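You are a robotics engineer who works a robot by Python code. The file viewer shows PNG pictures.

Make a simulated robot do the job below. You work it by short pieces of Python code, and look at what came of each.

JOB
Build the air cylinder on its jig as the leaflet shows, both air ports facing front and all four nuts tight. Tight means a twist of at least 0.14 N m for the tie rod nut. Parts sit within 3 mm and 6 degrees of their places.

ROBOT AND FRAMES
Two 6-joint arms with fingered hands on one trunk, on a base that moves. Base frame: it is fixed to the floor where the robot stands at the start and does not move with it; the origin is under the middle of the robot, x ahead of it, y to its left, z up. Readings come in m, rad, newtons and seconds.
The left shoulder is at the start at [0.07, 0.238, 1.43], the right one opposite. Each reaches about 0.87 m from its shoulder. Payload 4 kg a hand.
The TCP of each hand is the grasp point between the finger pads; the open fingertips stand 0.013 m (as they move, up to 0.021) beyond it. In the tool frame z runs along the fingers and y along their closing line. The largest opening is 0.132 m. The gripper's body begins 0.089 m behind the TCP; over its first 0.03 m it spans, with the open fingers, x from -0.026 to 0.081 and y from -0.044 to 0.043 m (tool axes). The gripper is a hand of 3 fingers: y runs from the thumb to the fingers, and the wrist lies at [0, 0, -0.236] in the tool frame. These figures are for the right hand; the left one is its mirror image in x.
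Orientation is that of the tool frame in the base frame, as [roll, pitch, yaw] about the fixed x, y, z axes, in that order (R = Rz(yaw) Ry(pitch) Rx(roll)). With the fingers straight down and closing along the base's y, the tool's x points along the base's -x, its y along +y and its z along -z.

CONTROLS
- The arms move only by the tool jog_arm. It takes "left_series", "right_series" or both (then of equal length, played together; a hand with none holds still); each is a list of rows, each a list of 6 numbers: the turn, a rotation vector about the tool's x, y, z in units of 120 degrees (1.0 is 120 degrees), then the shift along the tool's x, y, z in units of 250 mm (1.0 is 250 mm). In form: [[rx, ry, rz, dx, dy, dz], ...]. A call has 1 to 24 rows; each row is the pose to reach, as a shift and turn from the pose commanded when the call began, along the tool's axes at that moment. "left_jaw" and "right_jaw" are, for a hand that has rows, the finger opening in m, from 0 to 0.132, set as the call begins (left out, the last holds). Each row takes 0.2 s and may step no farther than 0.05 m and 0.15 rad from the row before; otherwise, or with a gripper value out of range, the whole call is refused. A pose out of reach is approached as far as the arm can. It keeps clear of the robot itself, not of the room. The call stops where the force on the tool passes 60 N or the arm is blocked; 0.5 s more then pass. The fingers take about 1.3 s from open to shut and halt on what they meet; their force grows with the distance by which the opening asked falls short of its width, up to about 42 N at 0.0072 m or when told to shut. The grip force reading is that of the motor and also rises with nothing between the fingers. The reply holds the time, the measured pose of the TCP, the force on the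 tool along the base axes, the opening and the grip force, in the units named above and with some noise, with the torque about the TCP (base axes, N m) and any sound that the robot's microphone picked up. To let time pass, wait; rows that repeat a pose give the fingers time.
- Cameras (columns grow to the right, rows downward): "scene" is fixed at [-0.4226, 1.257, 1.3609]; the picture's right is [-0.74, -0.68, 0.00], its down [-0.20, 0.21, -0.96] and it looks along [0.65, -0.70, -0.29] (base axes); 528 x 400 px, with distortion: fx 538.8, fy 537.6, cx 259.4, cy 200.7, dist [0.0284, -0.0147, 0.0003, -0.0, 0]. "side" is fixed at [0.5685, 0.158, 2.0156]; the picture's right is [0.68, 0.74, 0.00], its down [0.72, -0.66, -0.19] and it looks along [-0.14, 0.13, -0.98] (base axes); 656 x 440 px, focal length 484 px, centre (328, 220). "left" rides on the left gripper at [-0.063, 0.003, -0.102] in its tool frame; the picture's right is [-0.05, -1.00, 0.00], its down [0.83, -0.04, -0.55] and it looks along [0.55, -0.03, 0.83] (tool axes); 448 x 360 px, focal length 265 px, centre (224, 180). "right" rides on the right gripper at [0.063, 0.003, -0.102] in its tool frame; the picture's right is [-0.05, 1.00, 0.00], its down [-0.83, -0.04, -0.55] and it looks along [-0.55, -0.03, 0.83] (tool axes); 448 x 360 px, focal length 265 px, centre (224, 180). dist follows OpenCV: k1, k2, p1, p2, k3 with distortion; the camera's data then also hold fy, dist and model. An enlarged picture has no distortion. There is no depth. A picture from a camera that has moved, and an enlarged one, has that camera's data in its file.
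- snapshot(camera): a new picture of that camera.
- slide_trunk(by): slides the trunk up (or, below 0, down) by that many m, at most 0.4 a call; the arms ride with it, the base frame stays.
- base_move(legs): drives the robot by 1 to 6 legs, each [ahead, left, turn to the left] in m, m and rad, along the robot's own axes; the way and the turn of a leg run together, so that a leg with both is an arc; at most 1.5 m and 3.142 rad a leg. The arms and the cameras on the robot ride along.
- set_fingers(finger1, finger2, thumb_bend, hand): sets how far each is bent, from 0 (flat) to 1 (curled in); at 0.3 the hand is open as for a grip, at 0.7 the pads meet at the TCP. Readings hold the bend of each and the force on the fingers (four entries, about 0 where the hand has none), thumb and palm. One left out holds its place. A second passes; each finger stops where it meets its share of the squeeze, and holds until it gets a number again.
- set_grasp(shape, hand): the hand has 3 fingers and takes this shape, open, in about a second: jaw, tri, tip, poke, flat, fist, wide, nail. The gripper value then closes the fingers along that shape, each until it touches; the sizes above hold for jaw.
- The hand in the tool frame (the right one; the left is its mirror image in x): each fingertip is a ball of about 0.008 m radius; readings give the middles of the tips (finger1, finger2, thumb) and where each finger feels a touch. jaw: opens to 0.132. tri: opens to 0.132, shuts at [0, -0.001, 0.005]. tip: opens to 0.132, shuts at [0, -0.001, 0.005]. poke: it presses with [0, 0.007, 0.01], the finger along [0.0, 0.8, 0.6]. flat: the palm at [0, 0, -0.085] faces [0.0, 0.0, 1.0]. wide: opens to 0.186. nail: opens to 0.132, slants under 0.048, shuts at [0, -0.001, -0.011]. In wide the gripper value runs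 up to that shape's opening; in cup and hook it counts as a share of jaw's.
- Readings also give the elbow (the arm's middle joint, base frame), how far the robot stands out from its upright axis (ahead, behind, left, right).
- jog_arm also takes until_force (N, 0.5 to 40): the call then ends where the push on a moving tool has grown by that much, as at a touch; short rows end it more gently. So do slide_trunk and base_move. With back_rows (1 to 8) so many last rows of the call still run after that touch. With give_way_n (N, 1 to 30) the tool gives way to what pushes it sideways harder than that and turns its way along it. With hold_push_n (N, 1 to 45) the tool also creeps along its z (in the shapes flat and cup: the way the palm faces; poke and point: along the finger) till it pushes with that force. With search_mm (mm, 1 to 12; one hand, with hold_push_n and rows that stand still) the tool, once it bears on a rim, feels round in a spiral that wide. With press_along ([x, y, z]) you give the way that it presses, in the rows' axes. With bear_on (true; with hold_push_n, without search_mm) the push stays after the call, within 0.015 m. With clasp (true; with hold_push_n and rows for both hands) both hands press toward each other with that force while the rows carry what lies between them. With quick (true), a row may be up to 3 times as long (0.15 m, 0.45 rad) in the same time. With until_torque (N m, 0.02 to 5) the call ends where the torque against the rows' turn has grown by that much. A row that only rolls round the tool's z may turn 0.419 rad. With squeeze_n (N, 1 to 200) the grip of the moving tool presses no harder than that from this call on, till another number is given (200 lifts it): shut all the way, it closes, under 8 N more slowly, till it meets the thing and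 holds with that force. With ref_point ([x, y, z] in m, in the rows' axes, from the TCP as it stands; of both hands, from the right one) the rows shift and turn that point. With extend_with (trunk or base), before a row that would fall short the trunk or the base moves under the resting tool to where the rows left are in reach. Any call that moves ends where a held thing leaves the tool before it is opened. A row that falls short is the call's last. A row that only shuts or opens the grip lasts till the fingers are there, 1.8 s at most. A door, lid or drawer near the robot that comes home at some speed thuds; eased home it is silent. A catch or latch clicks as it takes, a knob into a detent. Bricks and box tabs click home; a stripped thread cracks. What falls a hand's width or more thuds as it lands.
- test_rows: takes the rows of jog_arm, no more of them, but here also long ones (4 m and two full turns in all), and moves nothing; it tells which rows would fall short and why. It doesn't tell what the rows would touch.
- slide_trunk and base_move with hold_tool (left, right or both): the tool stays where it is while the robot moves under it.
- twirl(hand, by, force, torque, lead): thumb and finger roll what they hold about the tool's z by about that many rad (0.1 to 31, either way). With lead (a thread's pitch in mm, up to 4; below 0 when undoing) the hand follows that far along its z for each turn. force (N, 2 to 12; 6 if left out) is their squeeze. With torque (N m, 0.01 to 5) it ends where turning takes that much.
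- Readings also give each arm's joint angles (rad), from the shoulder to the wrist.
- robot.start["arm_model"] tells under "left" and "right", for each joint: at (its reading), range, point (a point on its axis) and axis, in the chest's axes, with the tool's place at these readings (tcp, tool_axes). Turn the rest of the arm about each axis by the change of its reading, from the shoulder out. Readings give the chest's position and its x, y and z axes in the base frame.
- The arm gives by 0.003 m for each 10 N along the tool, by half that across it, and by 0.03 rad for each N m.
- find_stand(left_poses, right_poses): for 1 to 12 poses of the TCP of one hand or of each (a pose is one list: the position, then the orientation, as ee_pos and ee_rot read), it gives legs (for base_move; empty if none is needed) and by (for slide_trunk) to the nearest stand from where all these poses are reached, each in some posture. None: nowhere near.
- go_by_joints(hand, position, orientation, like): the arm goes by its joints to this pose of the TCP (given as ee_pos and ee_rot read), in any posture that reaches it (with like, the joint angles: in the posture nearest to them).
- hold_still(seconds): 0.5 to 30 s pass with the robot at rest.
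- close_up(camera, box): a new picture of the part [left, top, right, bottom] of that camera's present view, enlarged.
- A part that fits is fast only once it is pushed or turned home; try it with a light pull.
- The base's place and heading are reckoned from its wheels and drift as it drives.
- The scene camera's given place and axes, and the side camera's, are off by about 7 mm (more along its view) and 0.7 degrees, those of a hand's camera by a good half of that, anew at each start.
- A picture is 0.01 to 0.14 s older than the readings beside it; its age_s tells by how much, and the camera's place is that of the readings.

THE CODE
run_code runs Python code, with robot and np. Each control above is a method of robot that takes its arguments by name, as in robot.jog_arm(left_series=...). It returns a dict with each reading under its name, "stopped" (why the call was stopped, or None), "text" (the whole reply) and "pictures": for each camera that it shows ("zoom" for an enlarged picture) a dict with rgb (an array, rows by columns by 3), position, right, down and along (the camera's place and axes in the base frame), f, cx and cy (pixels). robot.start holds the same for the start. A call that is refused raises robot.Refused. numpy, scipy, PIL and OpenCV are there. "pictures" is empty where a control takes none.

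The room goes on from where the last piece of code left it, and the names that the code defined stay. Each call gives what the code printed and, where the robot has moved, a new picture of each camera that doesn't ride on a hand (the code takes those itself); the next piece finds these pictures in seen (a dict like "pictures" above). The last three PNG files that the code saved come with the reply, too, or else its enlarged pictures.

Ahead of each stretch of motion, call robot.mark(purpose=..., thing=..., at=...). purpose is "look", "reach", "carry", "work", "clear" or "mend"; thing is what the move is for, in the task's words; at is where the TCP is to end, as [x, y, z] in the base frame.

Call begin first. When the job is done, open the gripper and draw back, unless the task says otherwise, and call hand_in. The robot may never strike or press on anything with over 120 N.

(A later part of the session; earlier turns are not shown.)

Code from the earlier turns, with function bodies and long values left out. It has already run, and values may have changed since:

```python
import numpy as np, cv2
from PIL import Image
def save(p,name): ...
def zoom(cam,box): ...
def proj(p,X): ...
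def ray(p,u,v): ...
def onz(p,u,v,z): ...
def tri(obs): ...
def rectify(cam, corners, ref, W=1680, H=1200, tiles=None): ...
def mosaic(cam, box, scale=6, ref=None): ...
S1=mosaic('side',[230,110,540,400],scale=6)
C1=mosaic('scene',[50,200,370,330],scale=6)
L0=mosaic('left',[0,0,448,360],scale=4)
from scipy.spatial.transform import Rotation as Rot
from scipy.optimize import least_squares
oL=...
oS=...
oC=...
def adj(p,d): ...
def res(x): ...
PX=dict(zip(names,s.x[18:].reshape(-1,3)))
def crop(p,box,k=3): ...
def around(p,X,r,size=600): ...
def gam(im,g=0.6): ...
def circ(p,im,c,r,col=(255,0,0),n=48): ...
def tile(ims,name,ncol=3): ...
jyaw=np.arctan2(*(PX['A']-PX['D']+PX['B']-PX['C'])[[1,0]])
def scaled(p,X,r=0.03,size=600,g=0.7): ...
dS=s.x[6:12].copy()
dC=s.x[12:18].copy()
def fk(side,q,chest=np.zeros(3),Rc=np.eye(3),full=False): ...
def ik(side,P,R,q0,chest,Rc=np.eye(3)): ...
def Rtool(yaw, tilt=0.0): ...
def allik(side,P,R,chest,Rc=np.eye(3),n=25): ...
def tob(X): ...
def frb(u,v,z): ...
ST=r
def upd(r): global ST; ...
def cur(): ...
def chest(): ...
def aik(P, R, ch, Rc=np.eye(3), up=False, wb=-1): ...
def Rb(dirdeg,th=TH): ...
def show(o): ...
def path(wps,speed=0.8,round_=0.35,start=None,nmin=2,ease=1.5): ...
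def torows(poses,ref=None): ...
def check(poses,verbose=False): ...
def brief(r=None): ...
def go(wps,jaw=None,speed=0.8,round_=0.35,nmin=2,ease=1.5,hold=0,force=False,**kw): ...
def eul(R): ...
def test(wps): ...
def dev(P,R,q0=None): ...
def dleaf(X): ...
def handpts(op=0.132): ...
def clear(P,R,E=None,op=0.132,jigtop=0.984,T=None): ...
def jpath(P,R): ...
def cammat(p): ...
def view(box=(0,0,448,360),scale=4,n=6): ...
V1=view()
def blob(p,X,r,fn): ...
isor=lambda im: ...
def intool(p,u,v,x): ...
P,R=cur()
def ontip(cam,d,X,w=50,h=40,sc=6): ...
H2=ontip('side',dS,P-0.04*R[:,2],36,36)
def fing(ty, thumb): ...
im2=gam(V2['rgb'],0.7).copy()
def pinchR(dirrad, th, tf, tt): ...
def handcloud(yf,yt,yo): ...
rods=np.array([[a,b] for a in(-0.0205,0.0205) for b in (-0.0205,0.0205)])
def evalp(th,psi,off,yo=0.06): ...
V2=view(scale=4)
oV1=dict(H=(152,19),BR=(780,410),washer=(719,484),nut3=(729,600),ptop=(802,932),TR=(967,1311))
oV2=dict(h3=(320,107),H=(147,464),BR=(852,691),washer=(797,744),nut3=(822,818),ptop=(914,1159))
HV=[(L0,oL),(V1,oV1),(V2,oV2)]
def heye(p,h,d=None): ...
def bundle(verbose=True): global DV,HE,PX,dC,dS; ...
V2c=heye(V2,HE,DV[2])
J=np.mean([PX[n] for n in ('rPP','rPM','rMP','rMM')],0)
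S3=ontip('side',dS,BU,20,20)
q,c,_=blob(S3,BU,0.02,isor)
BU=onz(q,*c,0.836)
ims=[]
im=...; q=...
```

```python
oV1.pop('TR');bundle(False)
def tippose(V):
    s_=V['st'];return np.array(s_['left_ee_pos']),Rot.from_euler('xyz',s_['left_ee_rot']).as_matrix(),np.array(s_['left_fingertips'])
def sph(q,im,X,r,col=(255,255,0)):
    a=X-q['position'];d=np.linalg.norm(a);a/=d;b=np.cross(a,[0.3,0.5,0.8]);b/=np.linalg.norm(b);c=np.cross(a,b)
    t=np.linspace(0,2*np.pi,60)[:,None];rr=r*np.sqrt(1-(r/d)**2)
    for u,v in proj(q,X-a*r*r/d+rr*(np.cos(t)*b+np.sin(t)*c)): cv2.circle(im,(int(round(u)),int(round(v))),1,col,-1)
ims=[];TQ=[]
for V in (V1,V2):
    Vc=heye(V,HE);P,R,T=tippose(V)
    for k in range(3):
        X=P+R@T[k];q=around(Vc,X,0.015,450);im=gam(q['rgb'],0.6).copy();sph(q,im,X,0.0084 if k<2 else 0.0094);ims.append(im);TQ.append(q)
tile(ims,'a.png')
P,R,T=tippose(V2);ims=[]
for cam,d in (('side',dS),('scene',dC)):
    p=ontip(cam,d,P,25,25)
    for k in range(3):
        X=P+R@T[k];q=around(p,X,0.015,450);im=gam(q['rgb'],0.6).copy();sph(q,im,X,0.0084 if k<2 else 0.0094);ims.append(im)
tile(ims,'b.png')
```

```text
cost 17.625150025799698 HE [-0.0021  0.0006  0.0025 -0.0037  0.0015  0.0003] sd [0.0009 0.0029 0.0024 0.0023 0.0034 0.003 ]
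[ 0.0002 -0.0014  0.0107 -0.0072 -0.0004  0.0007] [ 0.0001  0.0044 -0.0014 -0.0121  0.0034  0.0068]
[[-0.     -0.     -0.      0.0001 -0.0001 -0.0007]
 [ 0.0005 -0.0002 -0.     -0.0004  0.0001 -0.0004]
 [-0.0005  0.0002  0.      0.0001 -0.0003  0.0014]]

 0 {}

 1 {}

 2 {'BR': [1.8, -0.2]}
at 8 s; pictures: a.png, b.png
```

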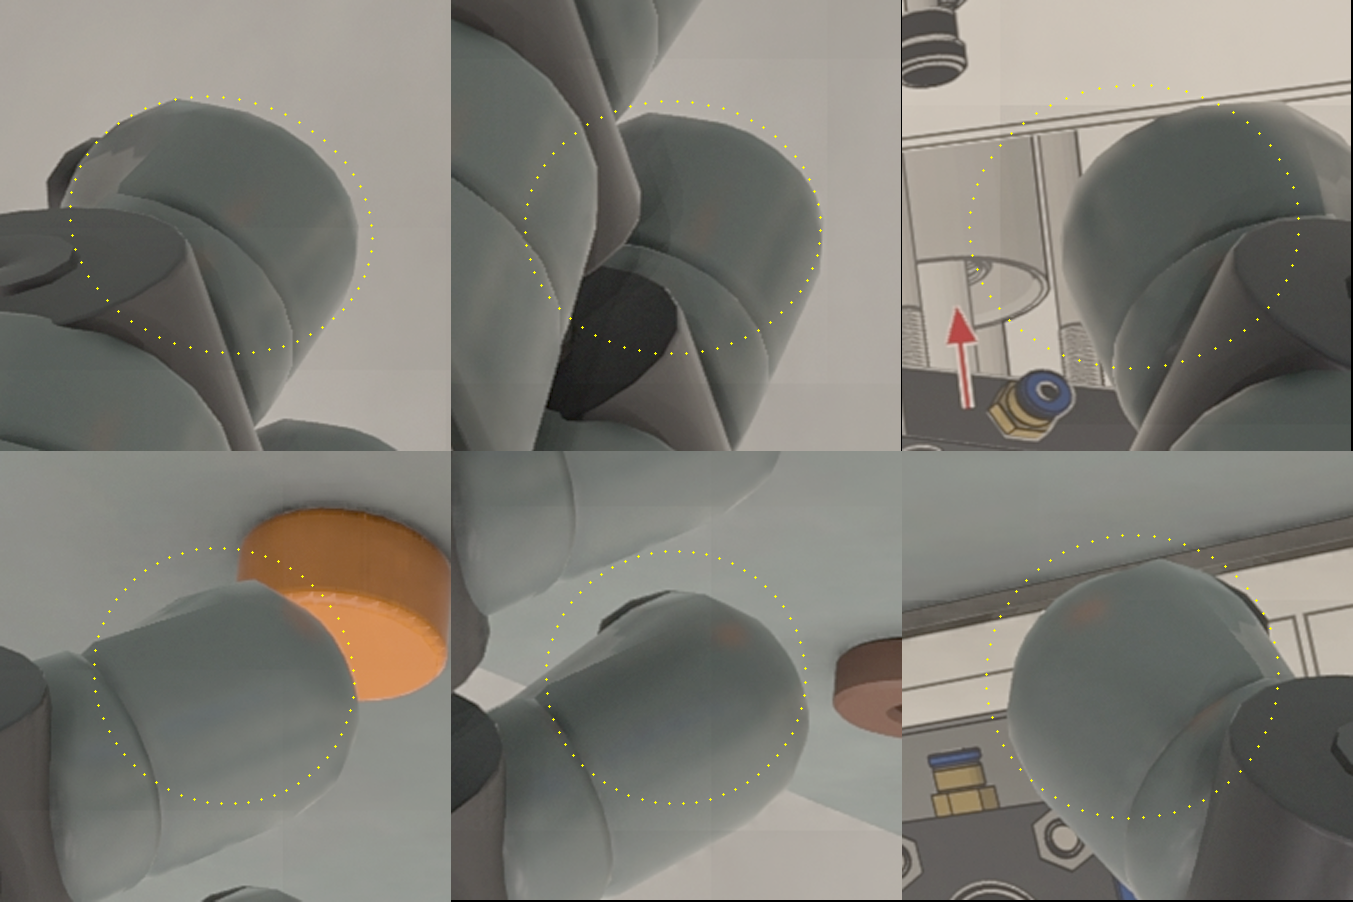

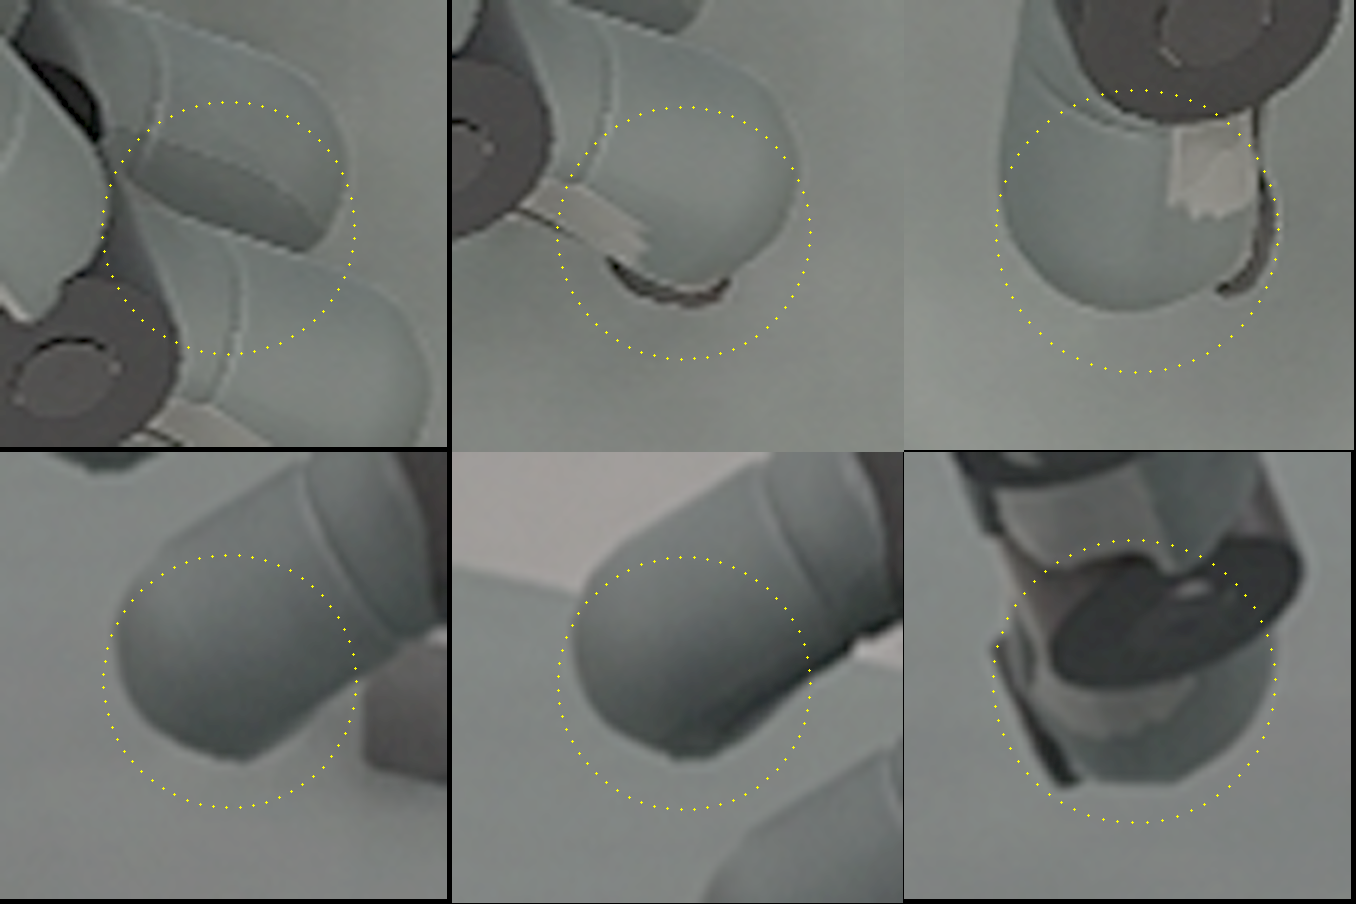

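```python
S1c,C1c=adj(S1,dS),adj(C1,dC)
J=np.mean([PX[n] for n in ('rPP','rPM','rMP','rMM')],0);print('J',J,PX['orange'])
def findside(X,fn,r=0.02):
    p=ontip('side',dS,X,20,20);q,c,_=blob(p,X,r,fn);return onz(q,*c,X[2])
BU=findside(np.r_[BU[:2],PX['orange'][2]],isor);print(BU); ZT=BU[2]-0.011
tf=np.array([-0.012,0.0192,0.005]);tt=np.array([0,-0.0208,0.0035]);MID=(tf+tt)/2
TH=np.radians(44)
def pinchpose(C,dirdeg,off=0.002,th=None):
    a=jyaw+np.radians(dirdeg);R=pinchR(a,TH if th is None else th,tf,tt)
    return np.array(C)+off*np.array([np.cos(a),np.sin(a),0])-R@MID,R
for d in (-40,-50,-60,-70):
    P,R=pinchpose([BU[0],BU[1],ZT+0.010],d)
    cam=np.array([P+R@np.array([-0.081,y,-0.089]) for y in (-0.012,0.018)])
    print(d,show(aik(P,R,*chest())),cam.round(3).tolist(),np.linalg.norm(cam[:,:2]-PX['hc'][:2],axis=1).round(3),clear(P,R,op=0.1).round(3))
for z in (0.872,0.94,1.0):
  for d in (86,70,-4,-94):
    P,R=pinchpose([J[0],J[1],z],d);print(z,d,show(aik(P,R,*chest())))
```

```text
J [0.34563924 0.44345989 0.98249171] [0.41034702 0.24802351 0.8338042 ]
[0.45190392 0.1976623  0.8338042 ]
-40 (array([-0.25,  0.15,  0.  ,  1.58,  0.76, -0.76, -2.18]), array([0.02, 0.29, 1.11]), array([0.32, 0.29, 1.01])) [[0.349, 0.253, 0.848], [0.338, 0.226, 0.855]] [0.044 0.017] [ 0.048  0.069  0.344 -0.009]
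-50 (array([-0.19,  0.2 ,  0.  ,  1.52,  0.91, -0.87, -2.38]), array([0.04, 0.3 , 1.11]), array([0.34, 0.31, 1.01])) [[0.36, 0.27, 0.848], [0.345, 0.245, 0.855]] [0.065 0.036] [ 0.041  0.047  0.337 -0.009]
-60 (array([-0.12,  0.24,  0.  ,  1.44,  1.01, -0.99, -2.55]), array([0.06, 0.31, 1.11]), array([0.36, 0.33, 1.01])) [[0.374, 0.285, 0.848], [0.355, 0.263, 0.855]] [0.085 0.056] [ 0.036  0.03   0.33  -0.009]
-70 (array([-0.04,  0.25,  0.  ,  1.35,  1.06, -1.13, -2.72]), array([0.09, 0.32, 1.12]), array([0.38, 0.34, 1.01])) [[0.39, 0.297, 0.848], [0.368, 0.279, 0.855]] [0.105 0.076] [ 0.032  0.023  0.326 -0.009]
0.872 86 (array([-0.2 ,  0.14,  0.  ,  1.67, -0.63, -1.52,  0.42]), array([0.04, 0.28, 1.11]), array([0.35, 0.28, 1.05]))
0.872 70 (array([-0.33,  0.17,  0.  ,  1.78, -0.61, -1.32,  0.26]), array([-0.01,  0.29,  1.12]), array([0.3 , 0.29, 1.05]))
0.872 -4 (array([-0.76,  0.81,  0.  ,  1.79,  0.08, -0.26, -0.49]), array([-0.06,  0.47,  1.25]), array([0.18, 0.44, 1.05]))
0.872 -94 (array([ 0.01,  0.76,  0.  ,  0.95,  1.54, -1.54,  2.87]), array([0.1 , 0.46, 1.2 ]), array([0.34, 0.6 , 1.05]))
0.94 86 (array([-0.22,  0.18,  0.  ,  1.9 , -0.6 , -1.7 ,  0.31]), array([0.03, 0.3 , 1.11]), array([0.35, 0.28, 1.12]))
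0.94 70 (array([-0.36,  0.23,  0.  ,  2.01, -0.54, -1.51,  0.17]), array([-0.01,  0.31,  1.12]), array([0.3 , 0.29, 1.12]))
0.94 -4 (array([-1.06,  1.33,  0.  ,  2.02, -0.59, -0.47,  0.63]), array([0.02, 0.55, 1.36]), array([0.18, 0.44, 1.12]))
0.94 -94 (array([-0.15,  0.95,  0.  ,  1.24,  1.75, -1.5 ,  3.05]), array([0.07, 0.5 , 1.24]), array([0.34, 0.6 , 1.12]))
1.0 86 (array([-0.2 ,  0.22,  0.  ,  2.07, -0.57, -1.87,  0.22]), array([0.04, 0.31, 1.11]), array([0.35, 0.28, 1.18]))
1.0 70 (array([-0.35,  0.31,  0.  ,  2.18, -0.47, -1.69,  0.11]), array([-0.01,  0.34,  1.13]), array([0.3 , 0.29, 1.18]))
1.0 -4 None
1.0 -94 (array([-0.31,  1.17,  0.  ,  1.42,  2.  , -1.39,  3.12]), array([0.06, 0.53, 1.3 ]), array([0.34, 0.6 , 1.18]))
at 8 s; pictures: 313_zoom.png
```

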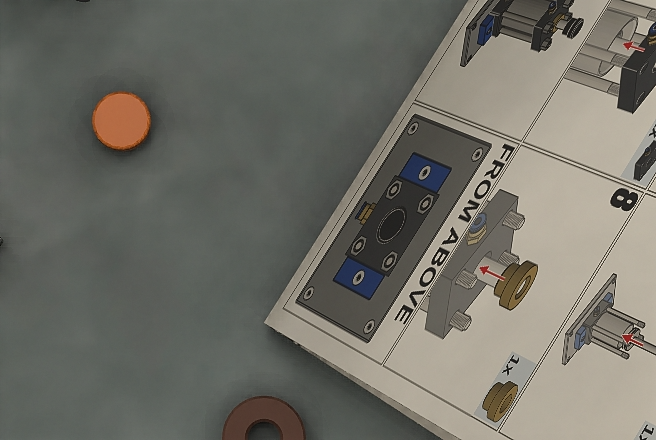

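```python
Pg,Rg=pinchpose([BU[0],BU[1],ZT+0.010],-60)
robot.mark(purpose='reach',thing='orange bumper',at=list(map(float,Pg)))
r=go([(Pg+[-0.008,0.01,0.035],Rg),(Pg+[0,0,0.012],Rg)],jaw=0.030,speed=0.6,squeeze_n=10)
r=upd(robot.set_fingers(finger2=0.32,hand='left'));brief();print(r['left_bend'])
def trio(X,r=0.035,size=560,marks=None,name='a.png',g=0.7,cams=('left','side','scene')):
    ims=[];out=[]
    for cam in cams:
        if cam=='left':
            p=heye(robot.snapshot(camera='left')['pictures']['left'],HE);c=proj(p,X);h=r*p['f']/((X-p['position'])@p['along'])*1.1
            x0,y0,x1,y1=max(c[0]-h,0),max(c[1]-h,0),min(c[0]+h,448),min(c[1]+h,360)
            if x1-x0<5 or y1-y0<5: continue
            raw=mosaic('left',[x0,y0,x1,y1],4);raw['st']=ST;p=heye(raw,HE);p['raw']=raw
        else:
            d=dS if cam=='side' else dC
            w=r*520/np.linalg.norm(X-(S1 if cam=='side' else C1)['position'])*1.3
            p=ontip(cam,d,X,w,w)
        q=around(p,X,r,size);im=gam(q['rgb'],g).copy()
        if marks: marks(q,im)
        ims.append(cv2.resize(im,(size,size)) if abs(im.shape[0]-size)>8 else im);out.append(q)
    tile(ims,name);return out
def mk(q,im):
    P,R=cur()
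    for k,t in enumerate(ST['left_fingertips']): sph(q,im,P+R@np.array(t),0.0084 if k<2 else 0.0094)
    circ(q,im,BU,0.012,(0,255,0))
Q=trio(BU+[0,0,0.005],marks=mk)
P,R=cur();print([(P+R@np.array(t)-BU).round(4) for t in ST['left_fingertips']],Pg+[0,0,0.012]-P)
```

```text
t 10.1 stop None pos [0.4542, 0.1955, 0.852] rot [2.842, -0.721, -0.521] F [-0.9, -0.1, -0.8] T [-0.03, -0.01, -0.01] open 0.0286 grip 0.0
   ff [0.0, 0.1, 0.0, 0.1, 0.0, 0.0] tips [[-0.0122, 0.0229, 0.0053], [0.0124, 0.023, 0.0064], [0.0004, -0.0237, 0.0053]] q [-0.145, 0.251, 0.0, 1.504, 1.002, -1.009, -2.52] chest [0.0031, 0.0018, 1.4282]
   >> left joints allow a turn about the tool's z of: [0.349, -5.411]
t 11.4 stop None pos [0.4542, 0.1956, 0.852] rot [2.842, -0.721, -0.52] F [0.3, 0.1, -0.9] T [0.01, -0.01, -0.01] open 0.033 grip 0.1
   ff [0.0, 0.0, 0.0, 0.1, 0.1, 0.1] tips [[-0.0122, 0.0229, 0.0053], [0.0118, 0.0495, 0.0081], [0.0004, -0.0237, 0.0053]] q [-0.145, 0.251, 0.0, 1.506, 1.0, -1.009, -2.519] chest [0.0032, 0.0018, 1.4282]
[0.61, 0.45, 0.62]
[array([-0.0183, -0.0173,  0.0114]), array([-0.0186, -0.0473,  0.0311]), array([0.0199, 0.0121, 0.0094])] [ 6.56747423e-04  9.03491787e-05 -1.34473923e-05]
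at 11 s; pictures: scene, side, a.png
```

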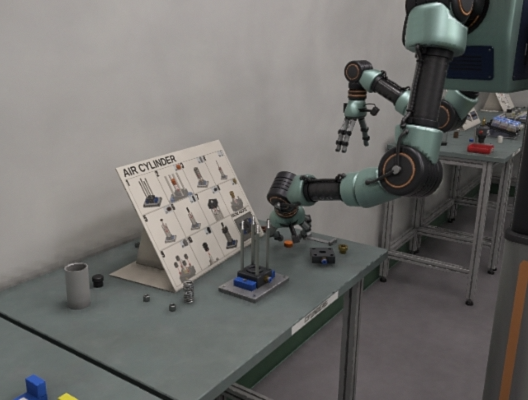

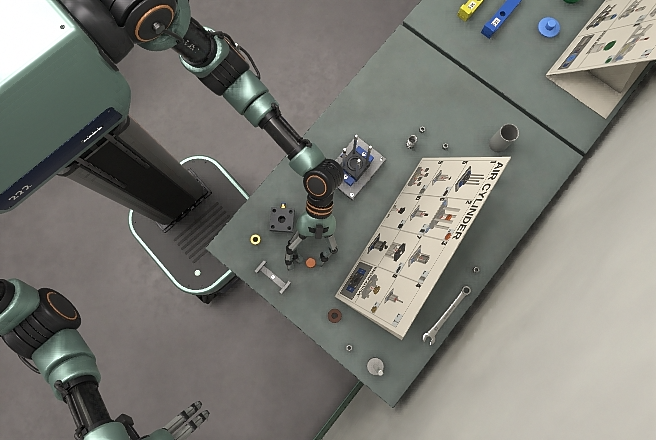

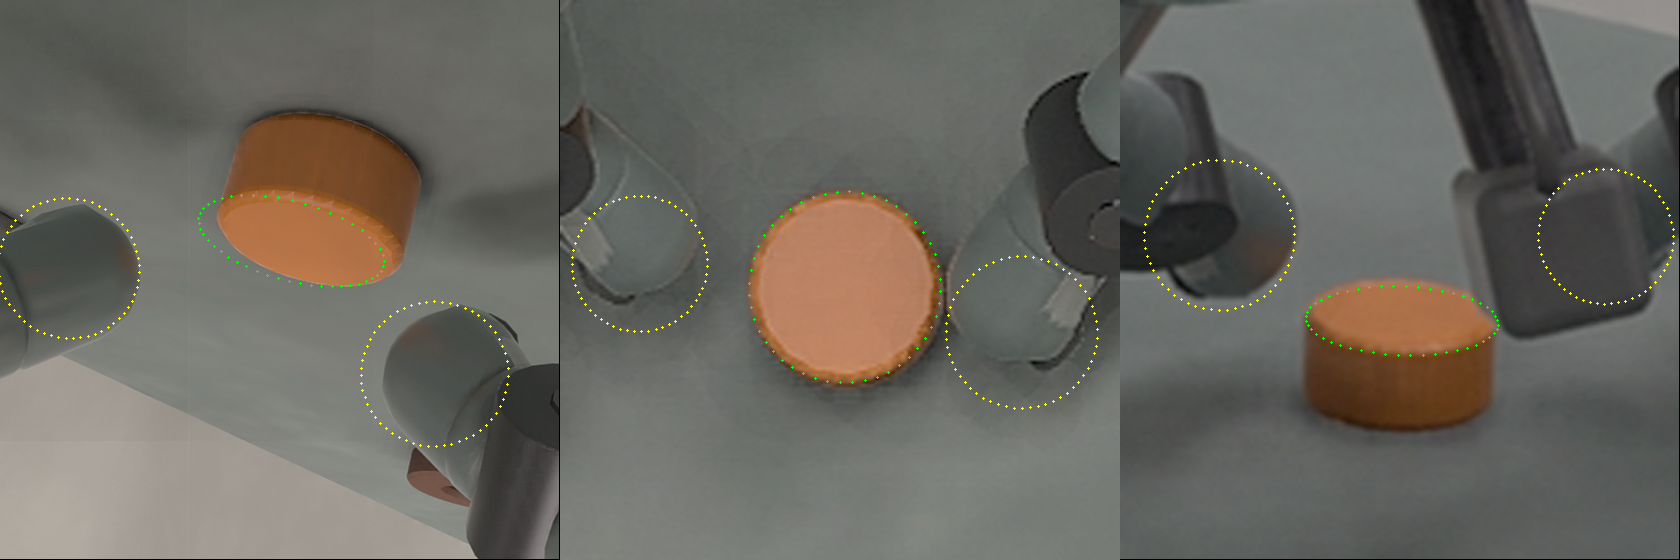

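```python
V3=view(scale=4,n=1)
def pickview(V,names,r=0.012,size=300,name='a.png',ncol=5,cor=True):
    Vc=heye(V,HE) if cor else V;ims=[];qs={}
    for n in names:
        X=PX[n] if isinstance(n,str) else n
        c=proj(Vc,X);H,W=V['rgb'].shape[:2]
        if not(0<c[0]<W and 0<c[1]<H) or (X-Vc['position'])@Vc['along']<0: continue
        x0,y0=int(round(c[0]))-50,int(round(c[1]))-50
        q=crop(Vc,[x0,y0,x0+100,y0+100],3);im=gam(q['rgb'],0.7).copy();u,v=proj(q,X)
        cv2.drawMarker(im,(int(round(u)),int(round(v))),(255,0,0),cv2.MARKER_CROSS,10,1)
        cv2.putText(im,f'{n} {c[0]:.0f},{c[1]:.0f}',(3,14),0,0.5,(255,255,0),1);ims.append(im)
    tile(ims,name,ncol)
Image.fromarray(gam(V3['rgb'],0.7)).save('b.png')
```

```text
at 11 s; pictures: b.png
```

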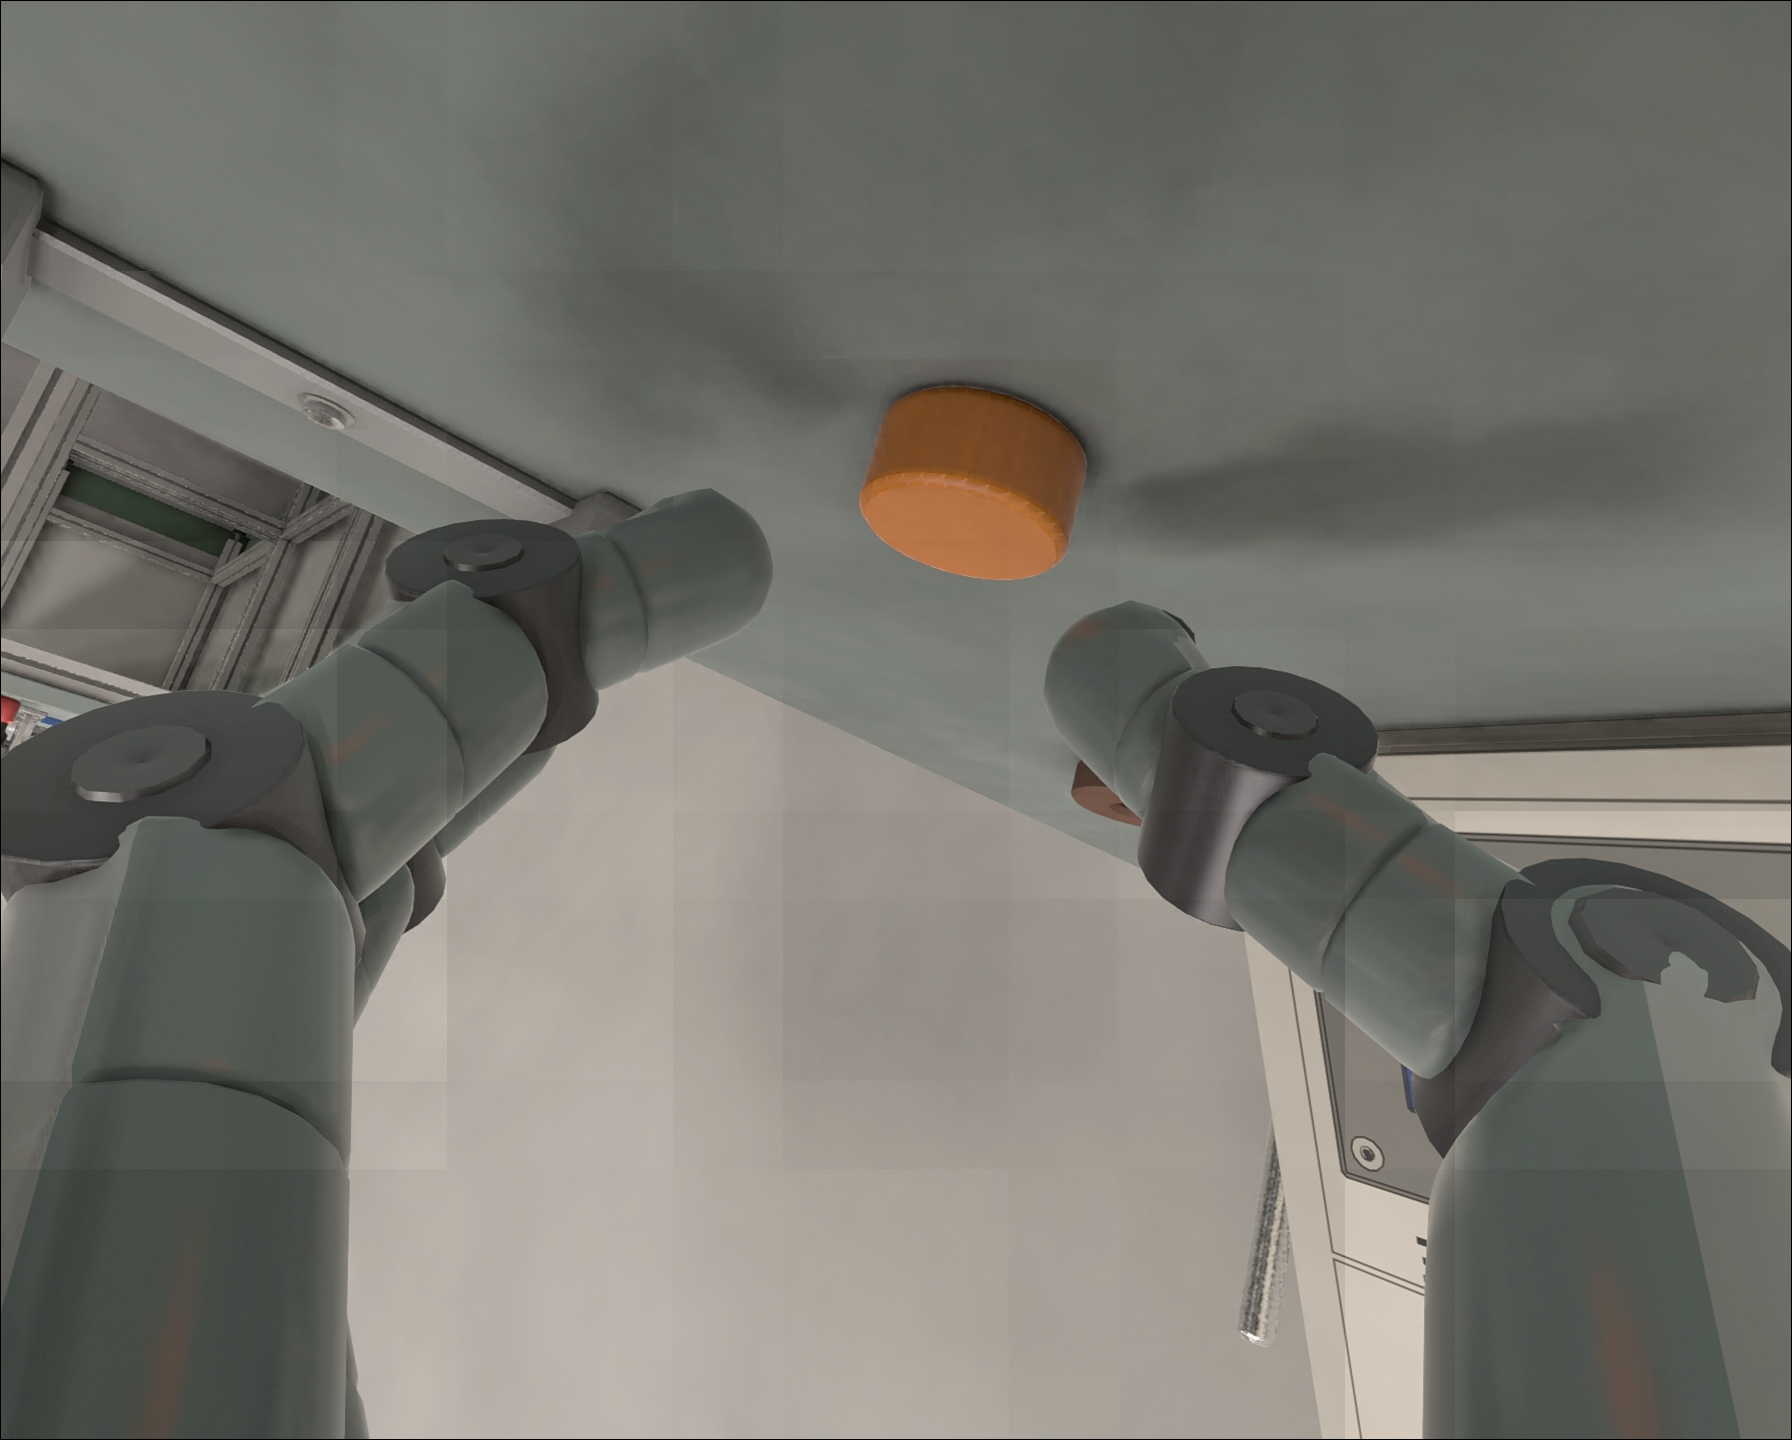

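```python
oS['or2']=tuple(proj(S1c,BU)); oC['or2']=tuple(proj(C1c,BU)); oV2['or2']=(711,529)
oV3=dict(H=(322,415),ptop=(1254,1338),or2=(966,531));HV.append((V3,oV3))
bundle()
S1c,C1c=adj(S1,dS),adj(C1,dC);BU=PX['or2']
J=np.mean([PX[n] for n in ('rPP','rPM','rMP','rMM')],0);print('J',J)
Q=trio(BU+[0,0,0.005],marks=mk)
P,R=cur();print([(P+R@np.array(t)-BU).round(4) for t in ST['left_fingertips']])
```

```text
cost 21.27077768330912 HE [-0.0018 -0.0045  0.0068 -0.0034  0.0013  0.0014] sd [0.0009 0.0019 0.0012 0.002  0.0031 0.0026]
[ 0.0011 -0.0015  0.0042 -0.0073 -0.0011 -0.0007] [ 0.003   0.0049 -0.0074 -0.0121  0.0038  0.0061]
[[ 0.      0.     -0.      0.0004 -0.0002 -0.001 ]
 [ 0.0002 -0.0002 -0.0001 -0.0002  0.0004 -0.0007]
 [-0.0007  0.0006 -0.      0.0003 -0.0002  0.0012]
 [ 0.0001 -0.0001  0.0001 -0.0005 -0.0002  0.0009]]
A [0.3798 0.5099 0.8302]; B [0.397  0.3892 0.8302]; BL [0.4475 0.5915 0.8218]; BR [0.5539 0.1856 0.822 ]; C [0.3159 0.3777 0.8302]; D [0.2982 0.4987 0.8301]; E [0.3428 0.4814 0.8464]; F [0.3532 0.4063 0.8464]; H [0.4159 0.1057 0.8211]; bush [0.3193 0.1352 0.8367]; h1 [0.3271 0.245  0.8415]; h2 [0.2973 0.2168 0.8416]; h3 [0.3553 0.2153 0.8416]; h4 [0.3255 0.187  0.8415]; hc [0.3265 0.2161 0.8415]; nut1 [0.3922 0.6435 0.8287]; nut2 [0.4653 0.6556 0.8286]; nut3 [0.6669 0.1289 0.8285]; nut4 [0.7417 0.4857 0.8286]; or2 [0.4539 0.1978 0.8277]; orange [0.4122 0.248  0.8276]; ptop [0.7395 0.1453 0.9512]; rMM [0.3302 0.4202 0.976 ]; rMP [0.3246 0.4607 0.9764]; rPM [0.371  0.4261 0.9764]; rPP [0.3653 0.4667 0.9764]; spring [0.3998 0.5939 0.86  ]; tube [0.5523 0.763  0.9015]; washer [0.5878 0.1541 0.8244]; 
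 0 {}

 1 {}

 2 {'H': [-2.4, -0.8], 'BR': [1.9, -0.1]}

 3 {}
J [0.34776516 0.44341987 0.97627171]
[array([-0.0203, -0.0174,  0.0175]), array([-0.0206, -0.0474,  0.0372]), array([0.0179, 0.012 , 0.0155])]
at 11 s; pictures: a.png
```

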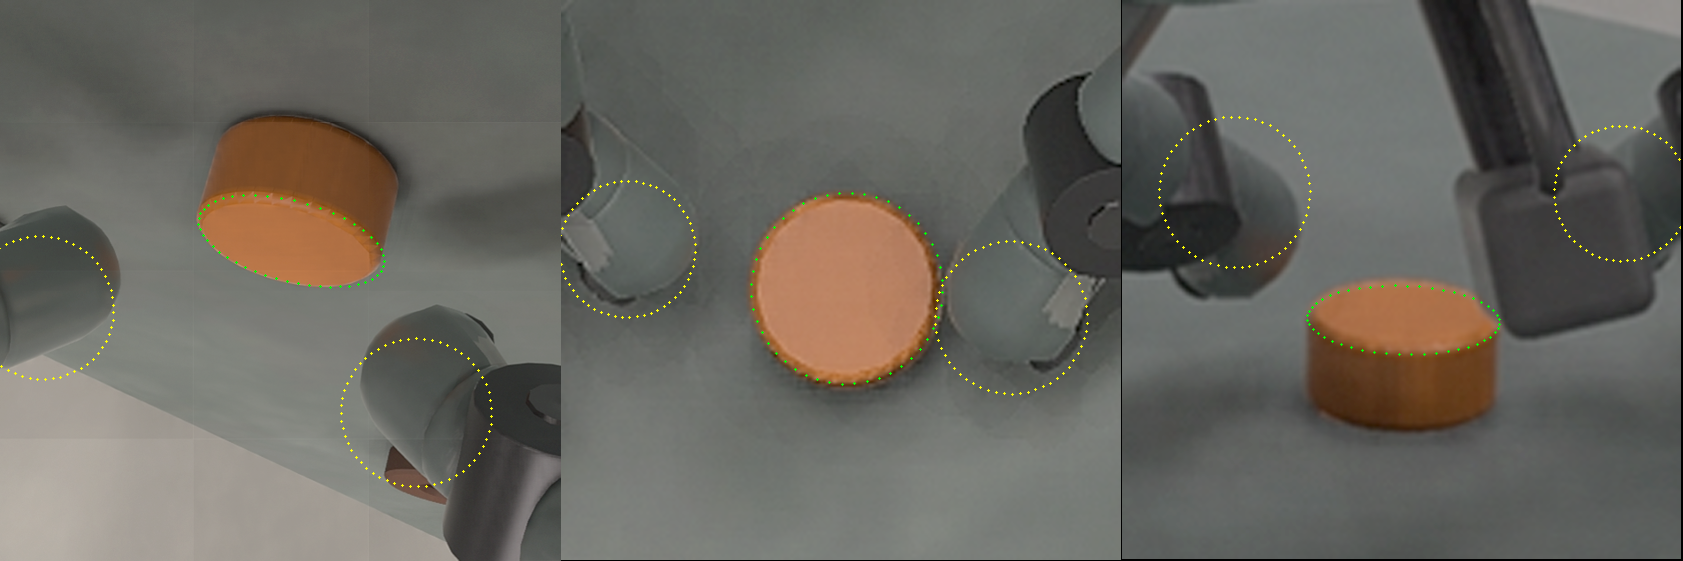

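```python
P,R=cur();e=np.array([0.79,0.61,0])
robot.mark(purpose='reach',thing='orange bumper',at=list(map(float,P+0.002*e+[0,0,-0.014])))
r=go([(P+0.002*e+[0,0,-0.003],Rg),(P+0.002*e+[0,0,-0.020],Rg)],speed=0.04,round_=0,ease=0,until_force=2.5)
P,R=cur();print([(P+R@np.array(t)).round(4) for t in ST['left_fingertips']],r['left_bend'])
Q=trio(BU+[0,0,0.003],marks=mk)
```

```text
t 13.9 stop stopped in row 10 (left hand): the force on the tool changed by as much as was asked; the commanded pose now lies on the row's line, as far along as the tool got pos [0.4573, 0.1966, 0.8395] rot [2.844, -0.72, -0.522] F [-0.1, 0.3, 0.0] T [0.02, 0.03, 0.01] open 0.0332 grip 0.1
   ff [0.1, 0.0, 0.0, 0.0, 0.8, 0.0] tips [[-0.0122, 0.0229, 0.0053], [0.0124, 0.0716, 0.0052], [0.0001, -0.0237, 0.004]] q [-0.122, 0.244, 0.0, 1.445, 1.016, -0.991, -2.56] chest [0.0031, 0.0019, 1.4282]
   >> left joints allow a turn about the tool's z of: [0.349, -5.411] | stopped in row 10 (left hand): the force on the tool changed by as much as was asked; the commanded pose now lies on the row's line, as far along as the tool got
[array([0.4367, 0.1814, 0.8327]), array([0.4213, 0.1366, 0.8597]), array([0.4742, 0.2116, 0.8315])] [0.61, 0.32, 0.62]
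at 14 s; pictures: scene, side, a.png
```

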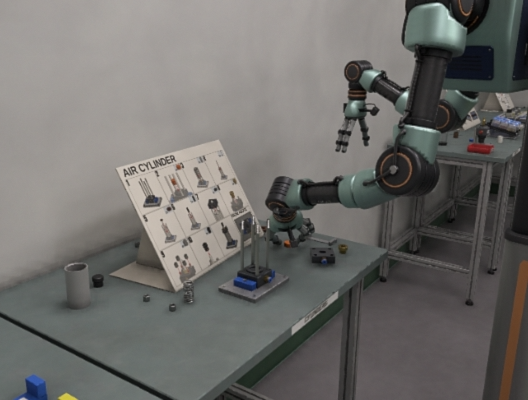

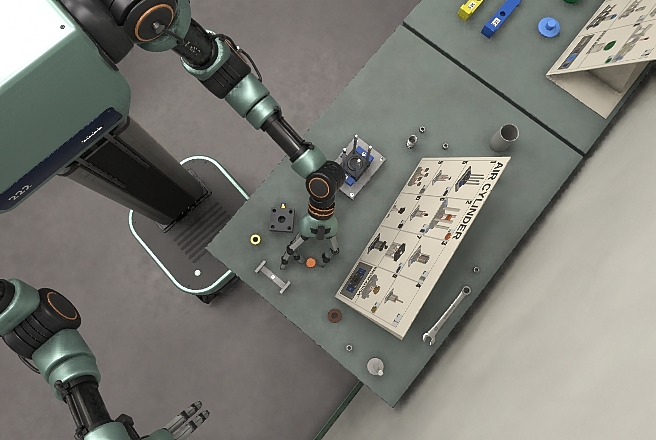

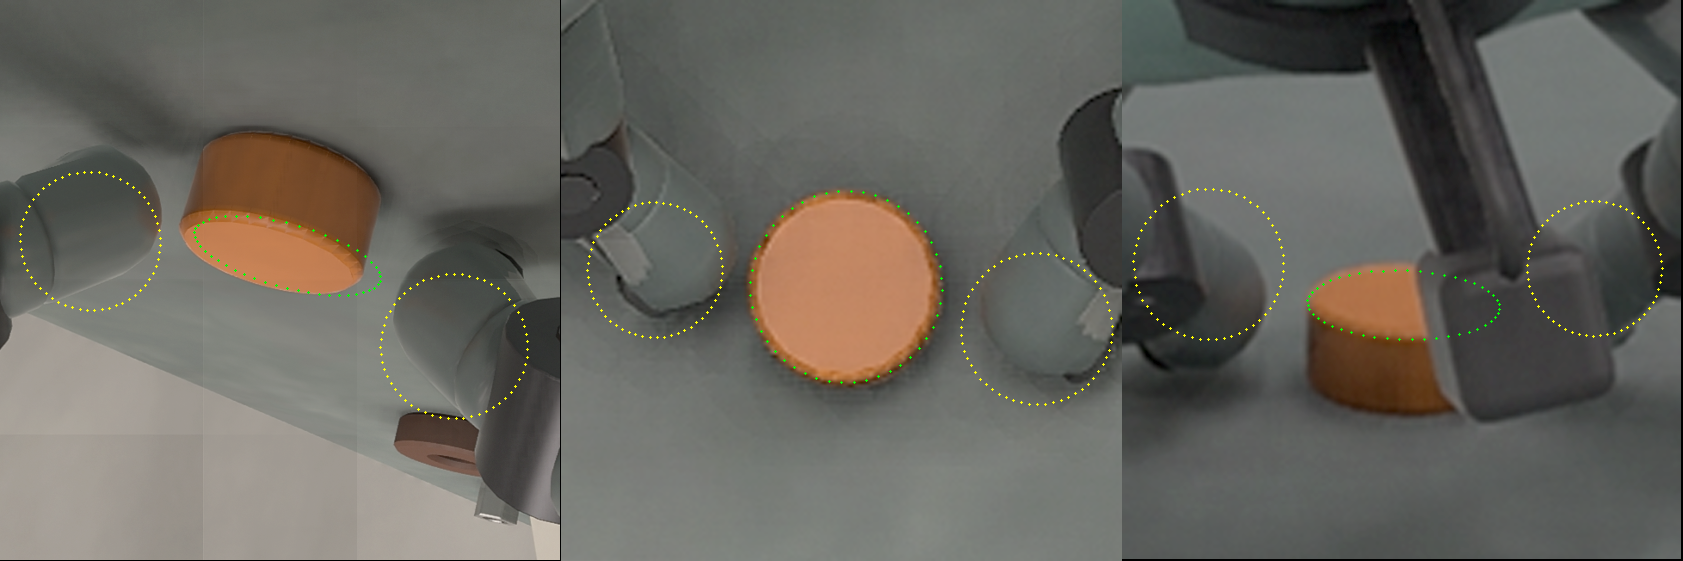

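```python
robot.mark(purpose='reach',thing='orange bumper',at=ST['left_ee_pos'])
r=upd(robot.set_fingers(finger1=0.70,thumb_bend=0.70,hand='left'));brief();print(r['left_bend'])
Q=trio(BU+[0,0,0.003],marks=None)
```

```text
t 15.2 stop None pos [0.4572, 0.1975, 0.8399] rot [2.842, -0.72, -0.522] F [-0.6, -0.2, 2.7] T [0.0, 0.01, 0.02] open 0.023 grip 2.5
   ff [1.8, 0.0, 0.1, 0.0, 3.0, 0.0] tips [[-0.0122, 0.0149, 0.0073], [0.0124, 0.0716, 0.0052], [0.0002, -0.021, 0.0058]] q [-0.122, 0.244, 0.0, 1.445, 1.016, -0.993, -2.56] chest [0.0028, 0.0016, 1.4283]
[0.65, 0.32, 0.65]
at 15 s; pictures: scene, side, a.png
```

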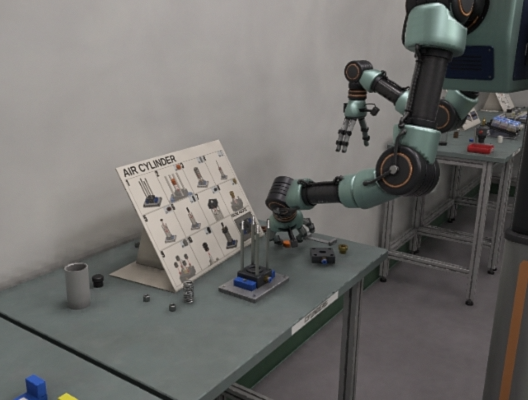

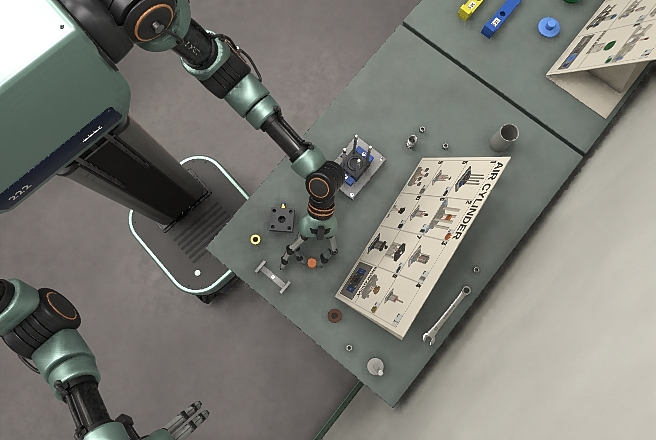

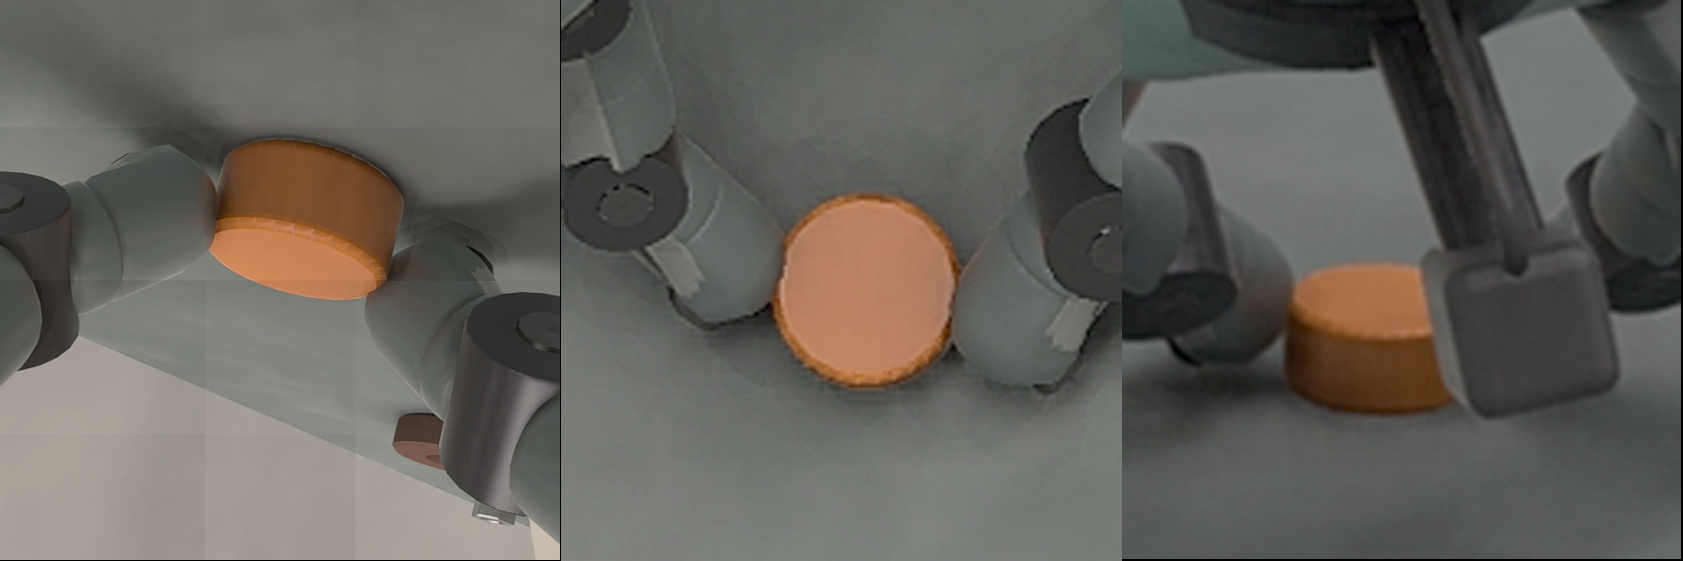

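```python
P,R=cur()
robot.mark(purpose='carry',thing='orange bumper',at=[float(J[0]),float(J[1]),0.875])
r=go([(P+[0,0,0.03],Rg)],speed=0.15);print(r['left_bend'])
P,R=cur()
Q=trio(P+R@MID,marks=None)
```

```text
t 16.9 stop None pos [0.458, 0.1987, 0.8704] rot [2.831, -0.716, -0.505] F [0.0, 0.5, -0.5] T [0.02, 0.02, -0.02] open 0.0239 grip 1.7
   ff [1.1, 0.0, 0.0, 0.1, 1.1, 0.1] tips [[-0.0117, 0.0162, 0.0075], [0.0124, 0.0716, 0.0052], [0.0002, -0.021, 0.0058]] q [-0.15, 0.271, 0.0, 1.567, 0.991, -1.04, -2.449] chest [0.0032, 0.0019, 1.4282]
   >> left joints allow a turn about the tool's z of: [0.524, -5.411]
[0.65, 0.32, 0.65]
at 17 s; pictures: scene, side, a.png
```

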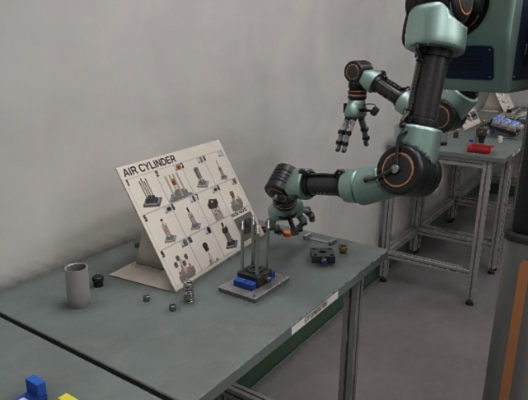

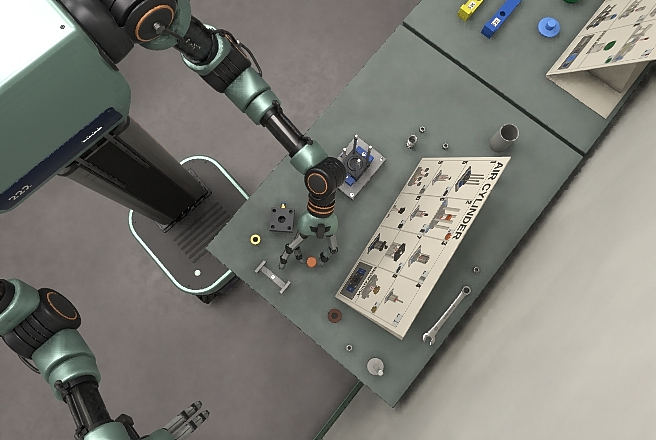

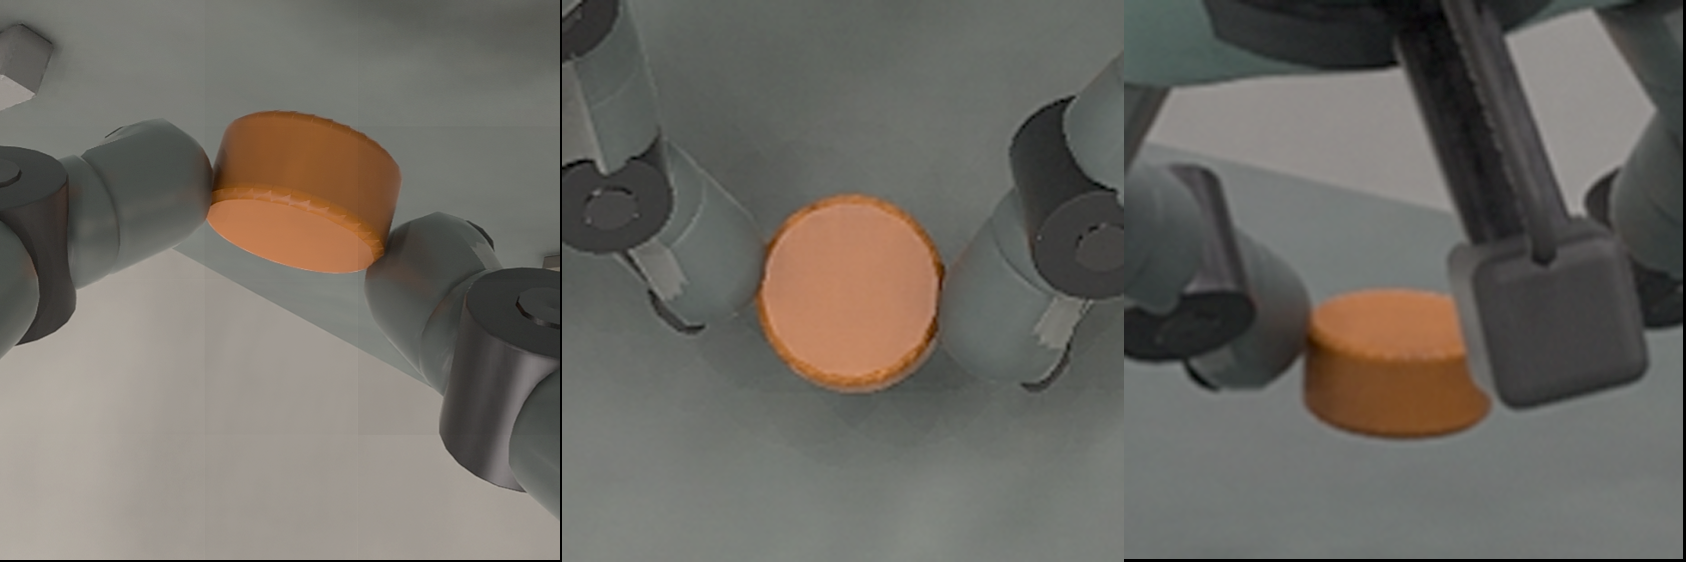

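```python
r=upd(robot.set_fingers(finger1=0.70,thumb_bend=0.70,hand='left'));brief();print(r['left_bend'])
P,R=cur()
Q=trio(P+R@MID,marks=None)
```

```text
t 17.8 stop None pos [0.4579, 0.1969, 0.8703] rot [2.834, -0.718, -0.51] F [-0.2, 0.2, -0.2] T [-0.02, 0.0, 0.0] open 0.0214 grip 4.6
   ff [4.3, 0.0, 0.1, 0.1, 4.4, 0.1] tips [[-0.0117, 0.0162, 0.0075], [0.0124, 0.0716, 0.0052], [0.0007, -0.0189, 0.0076]] q [-0.148, 0.269, 0.0, 1.566, 0.99, -1.04, -2.454] chest [0.0032, 0.0018, 1.4282]
[0.64, 0.32, 0.67]
at 18 s; pictures: scene, side, a.png
```

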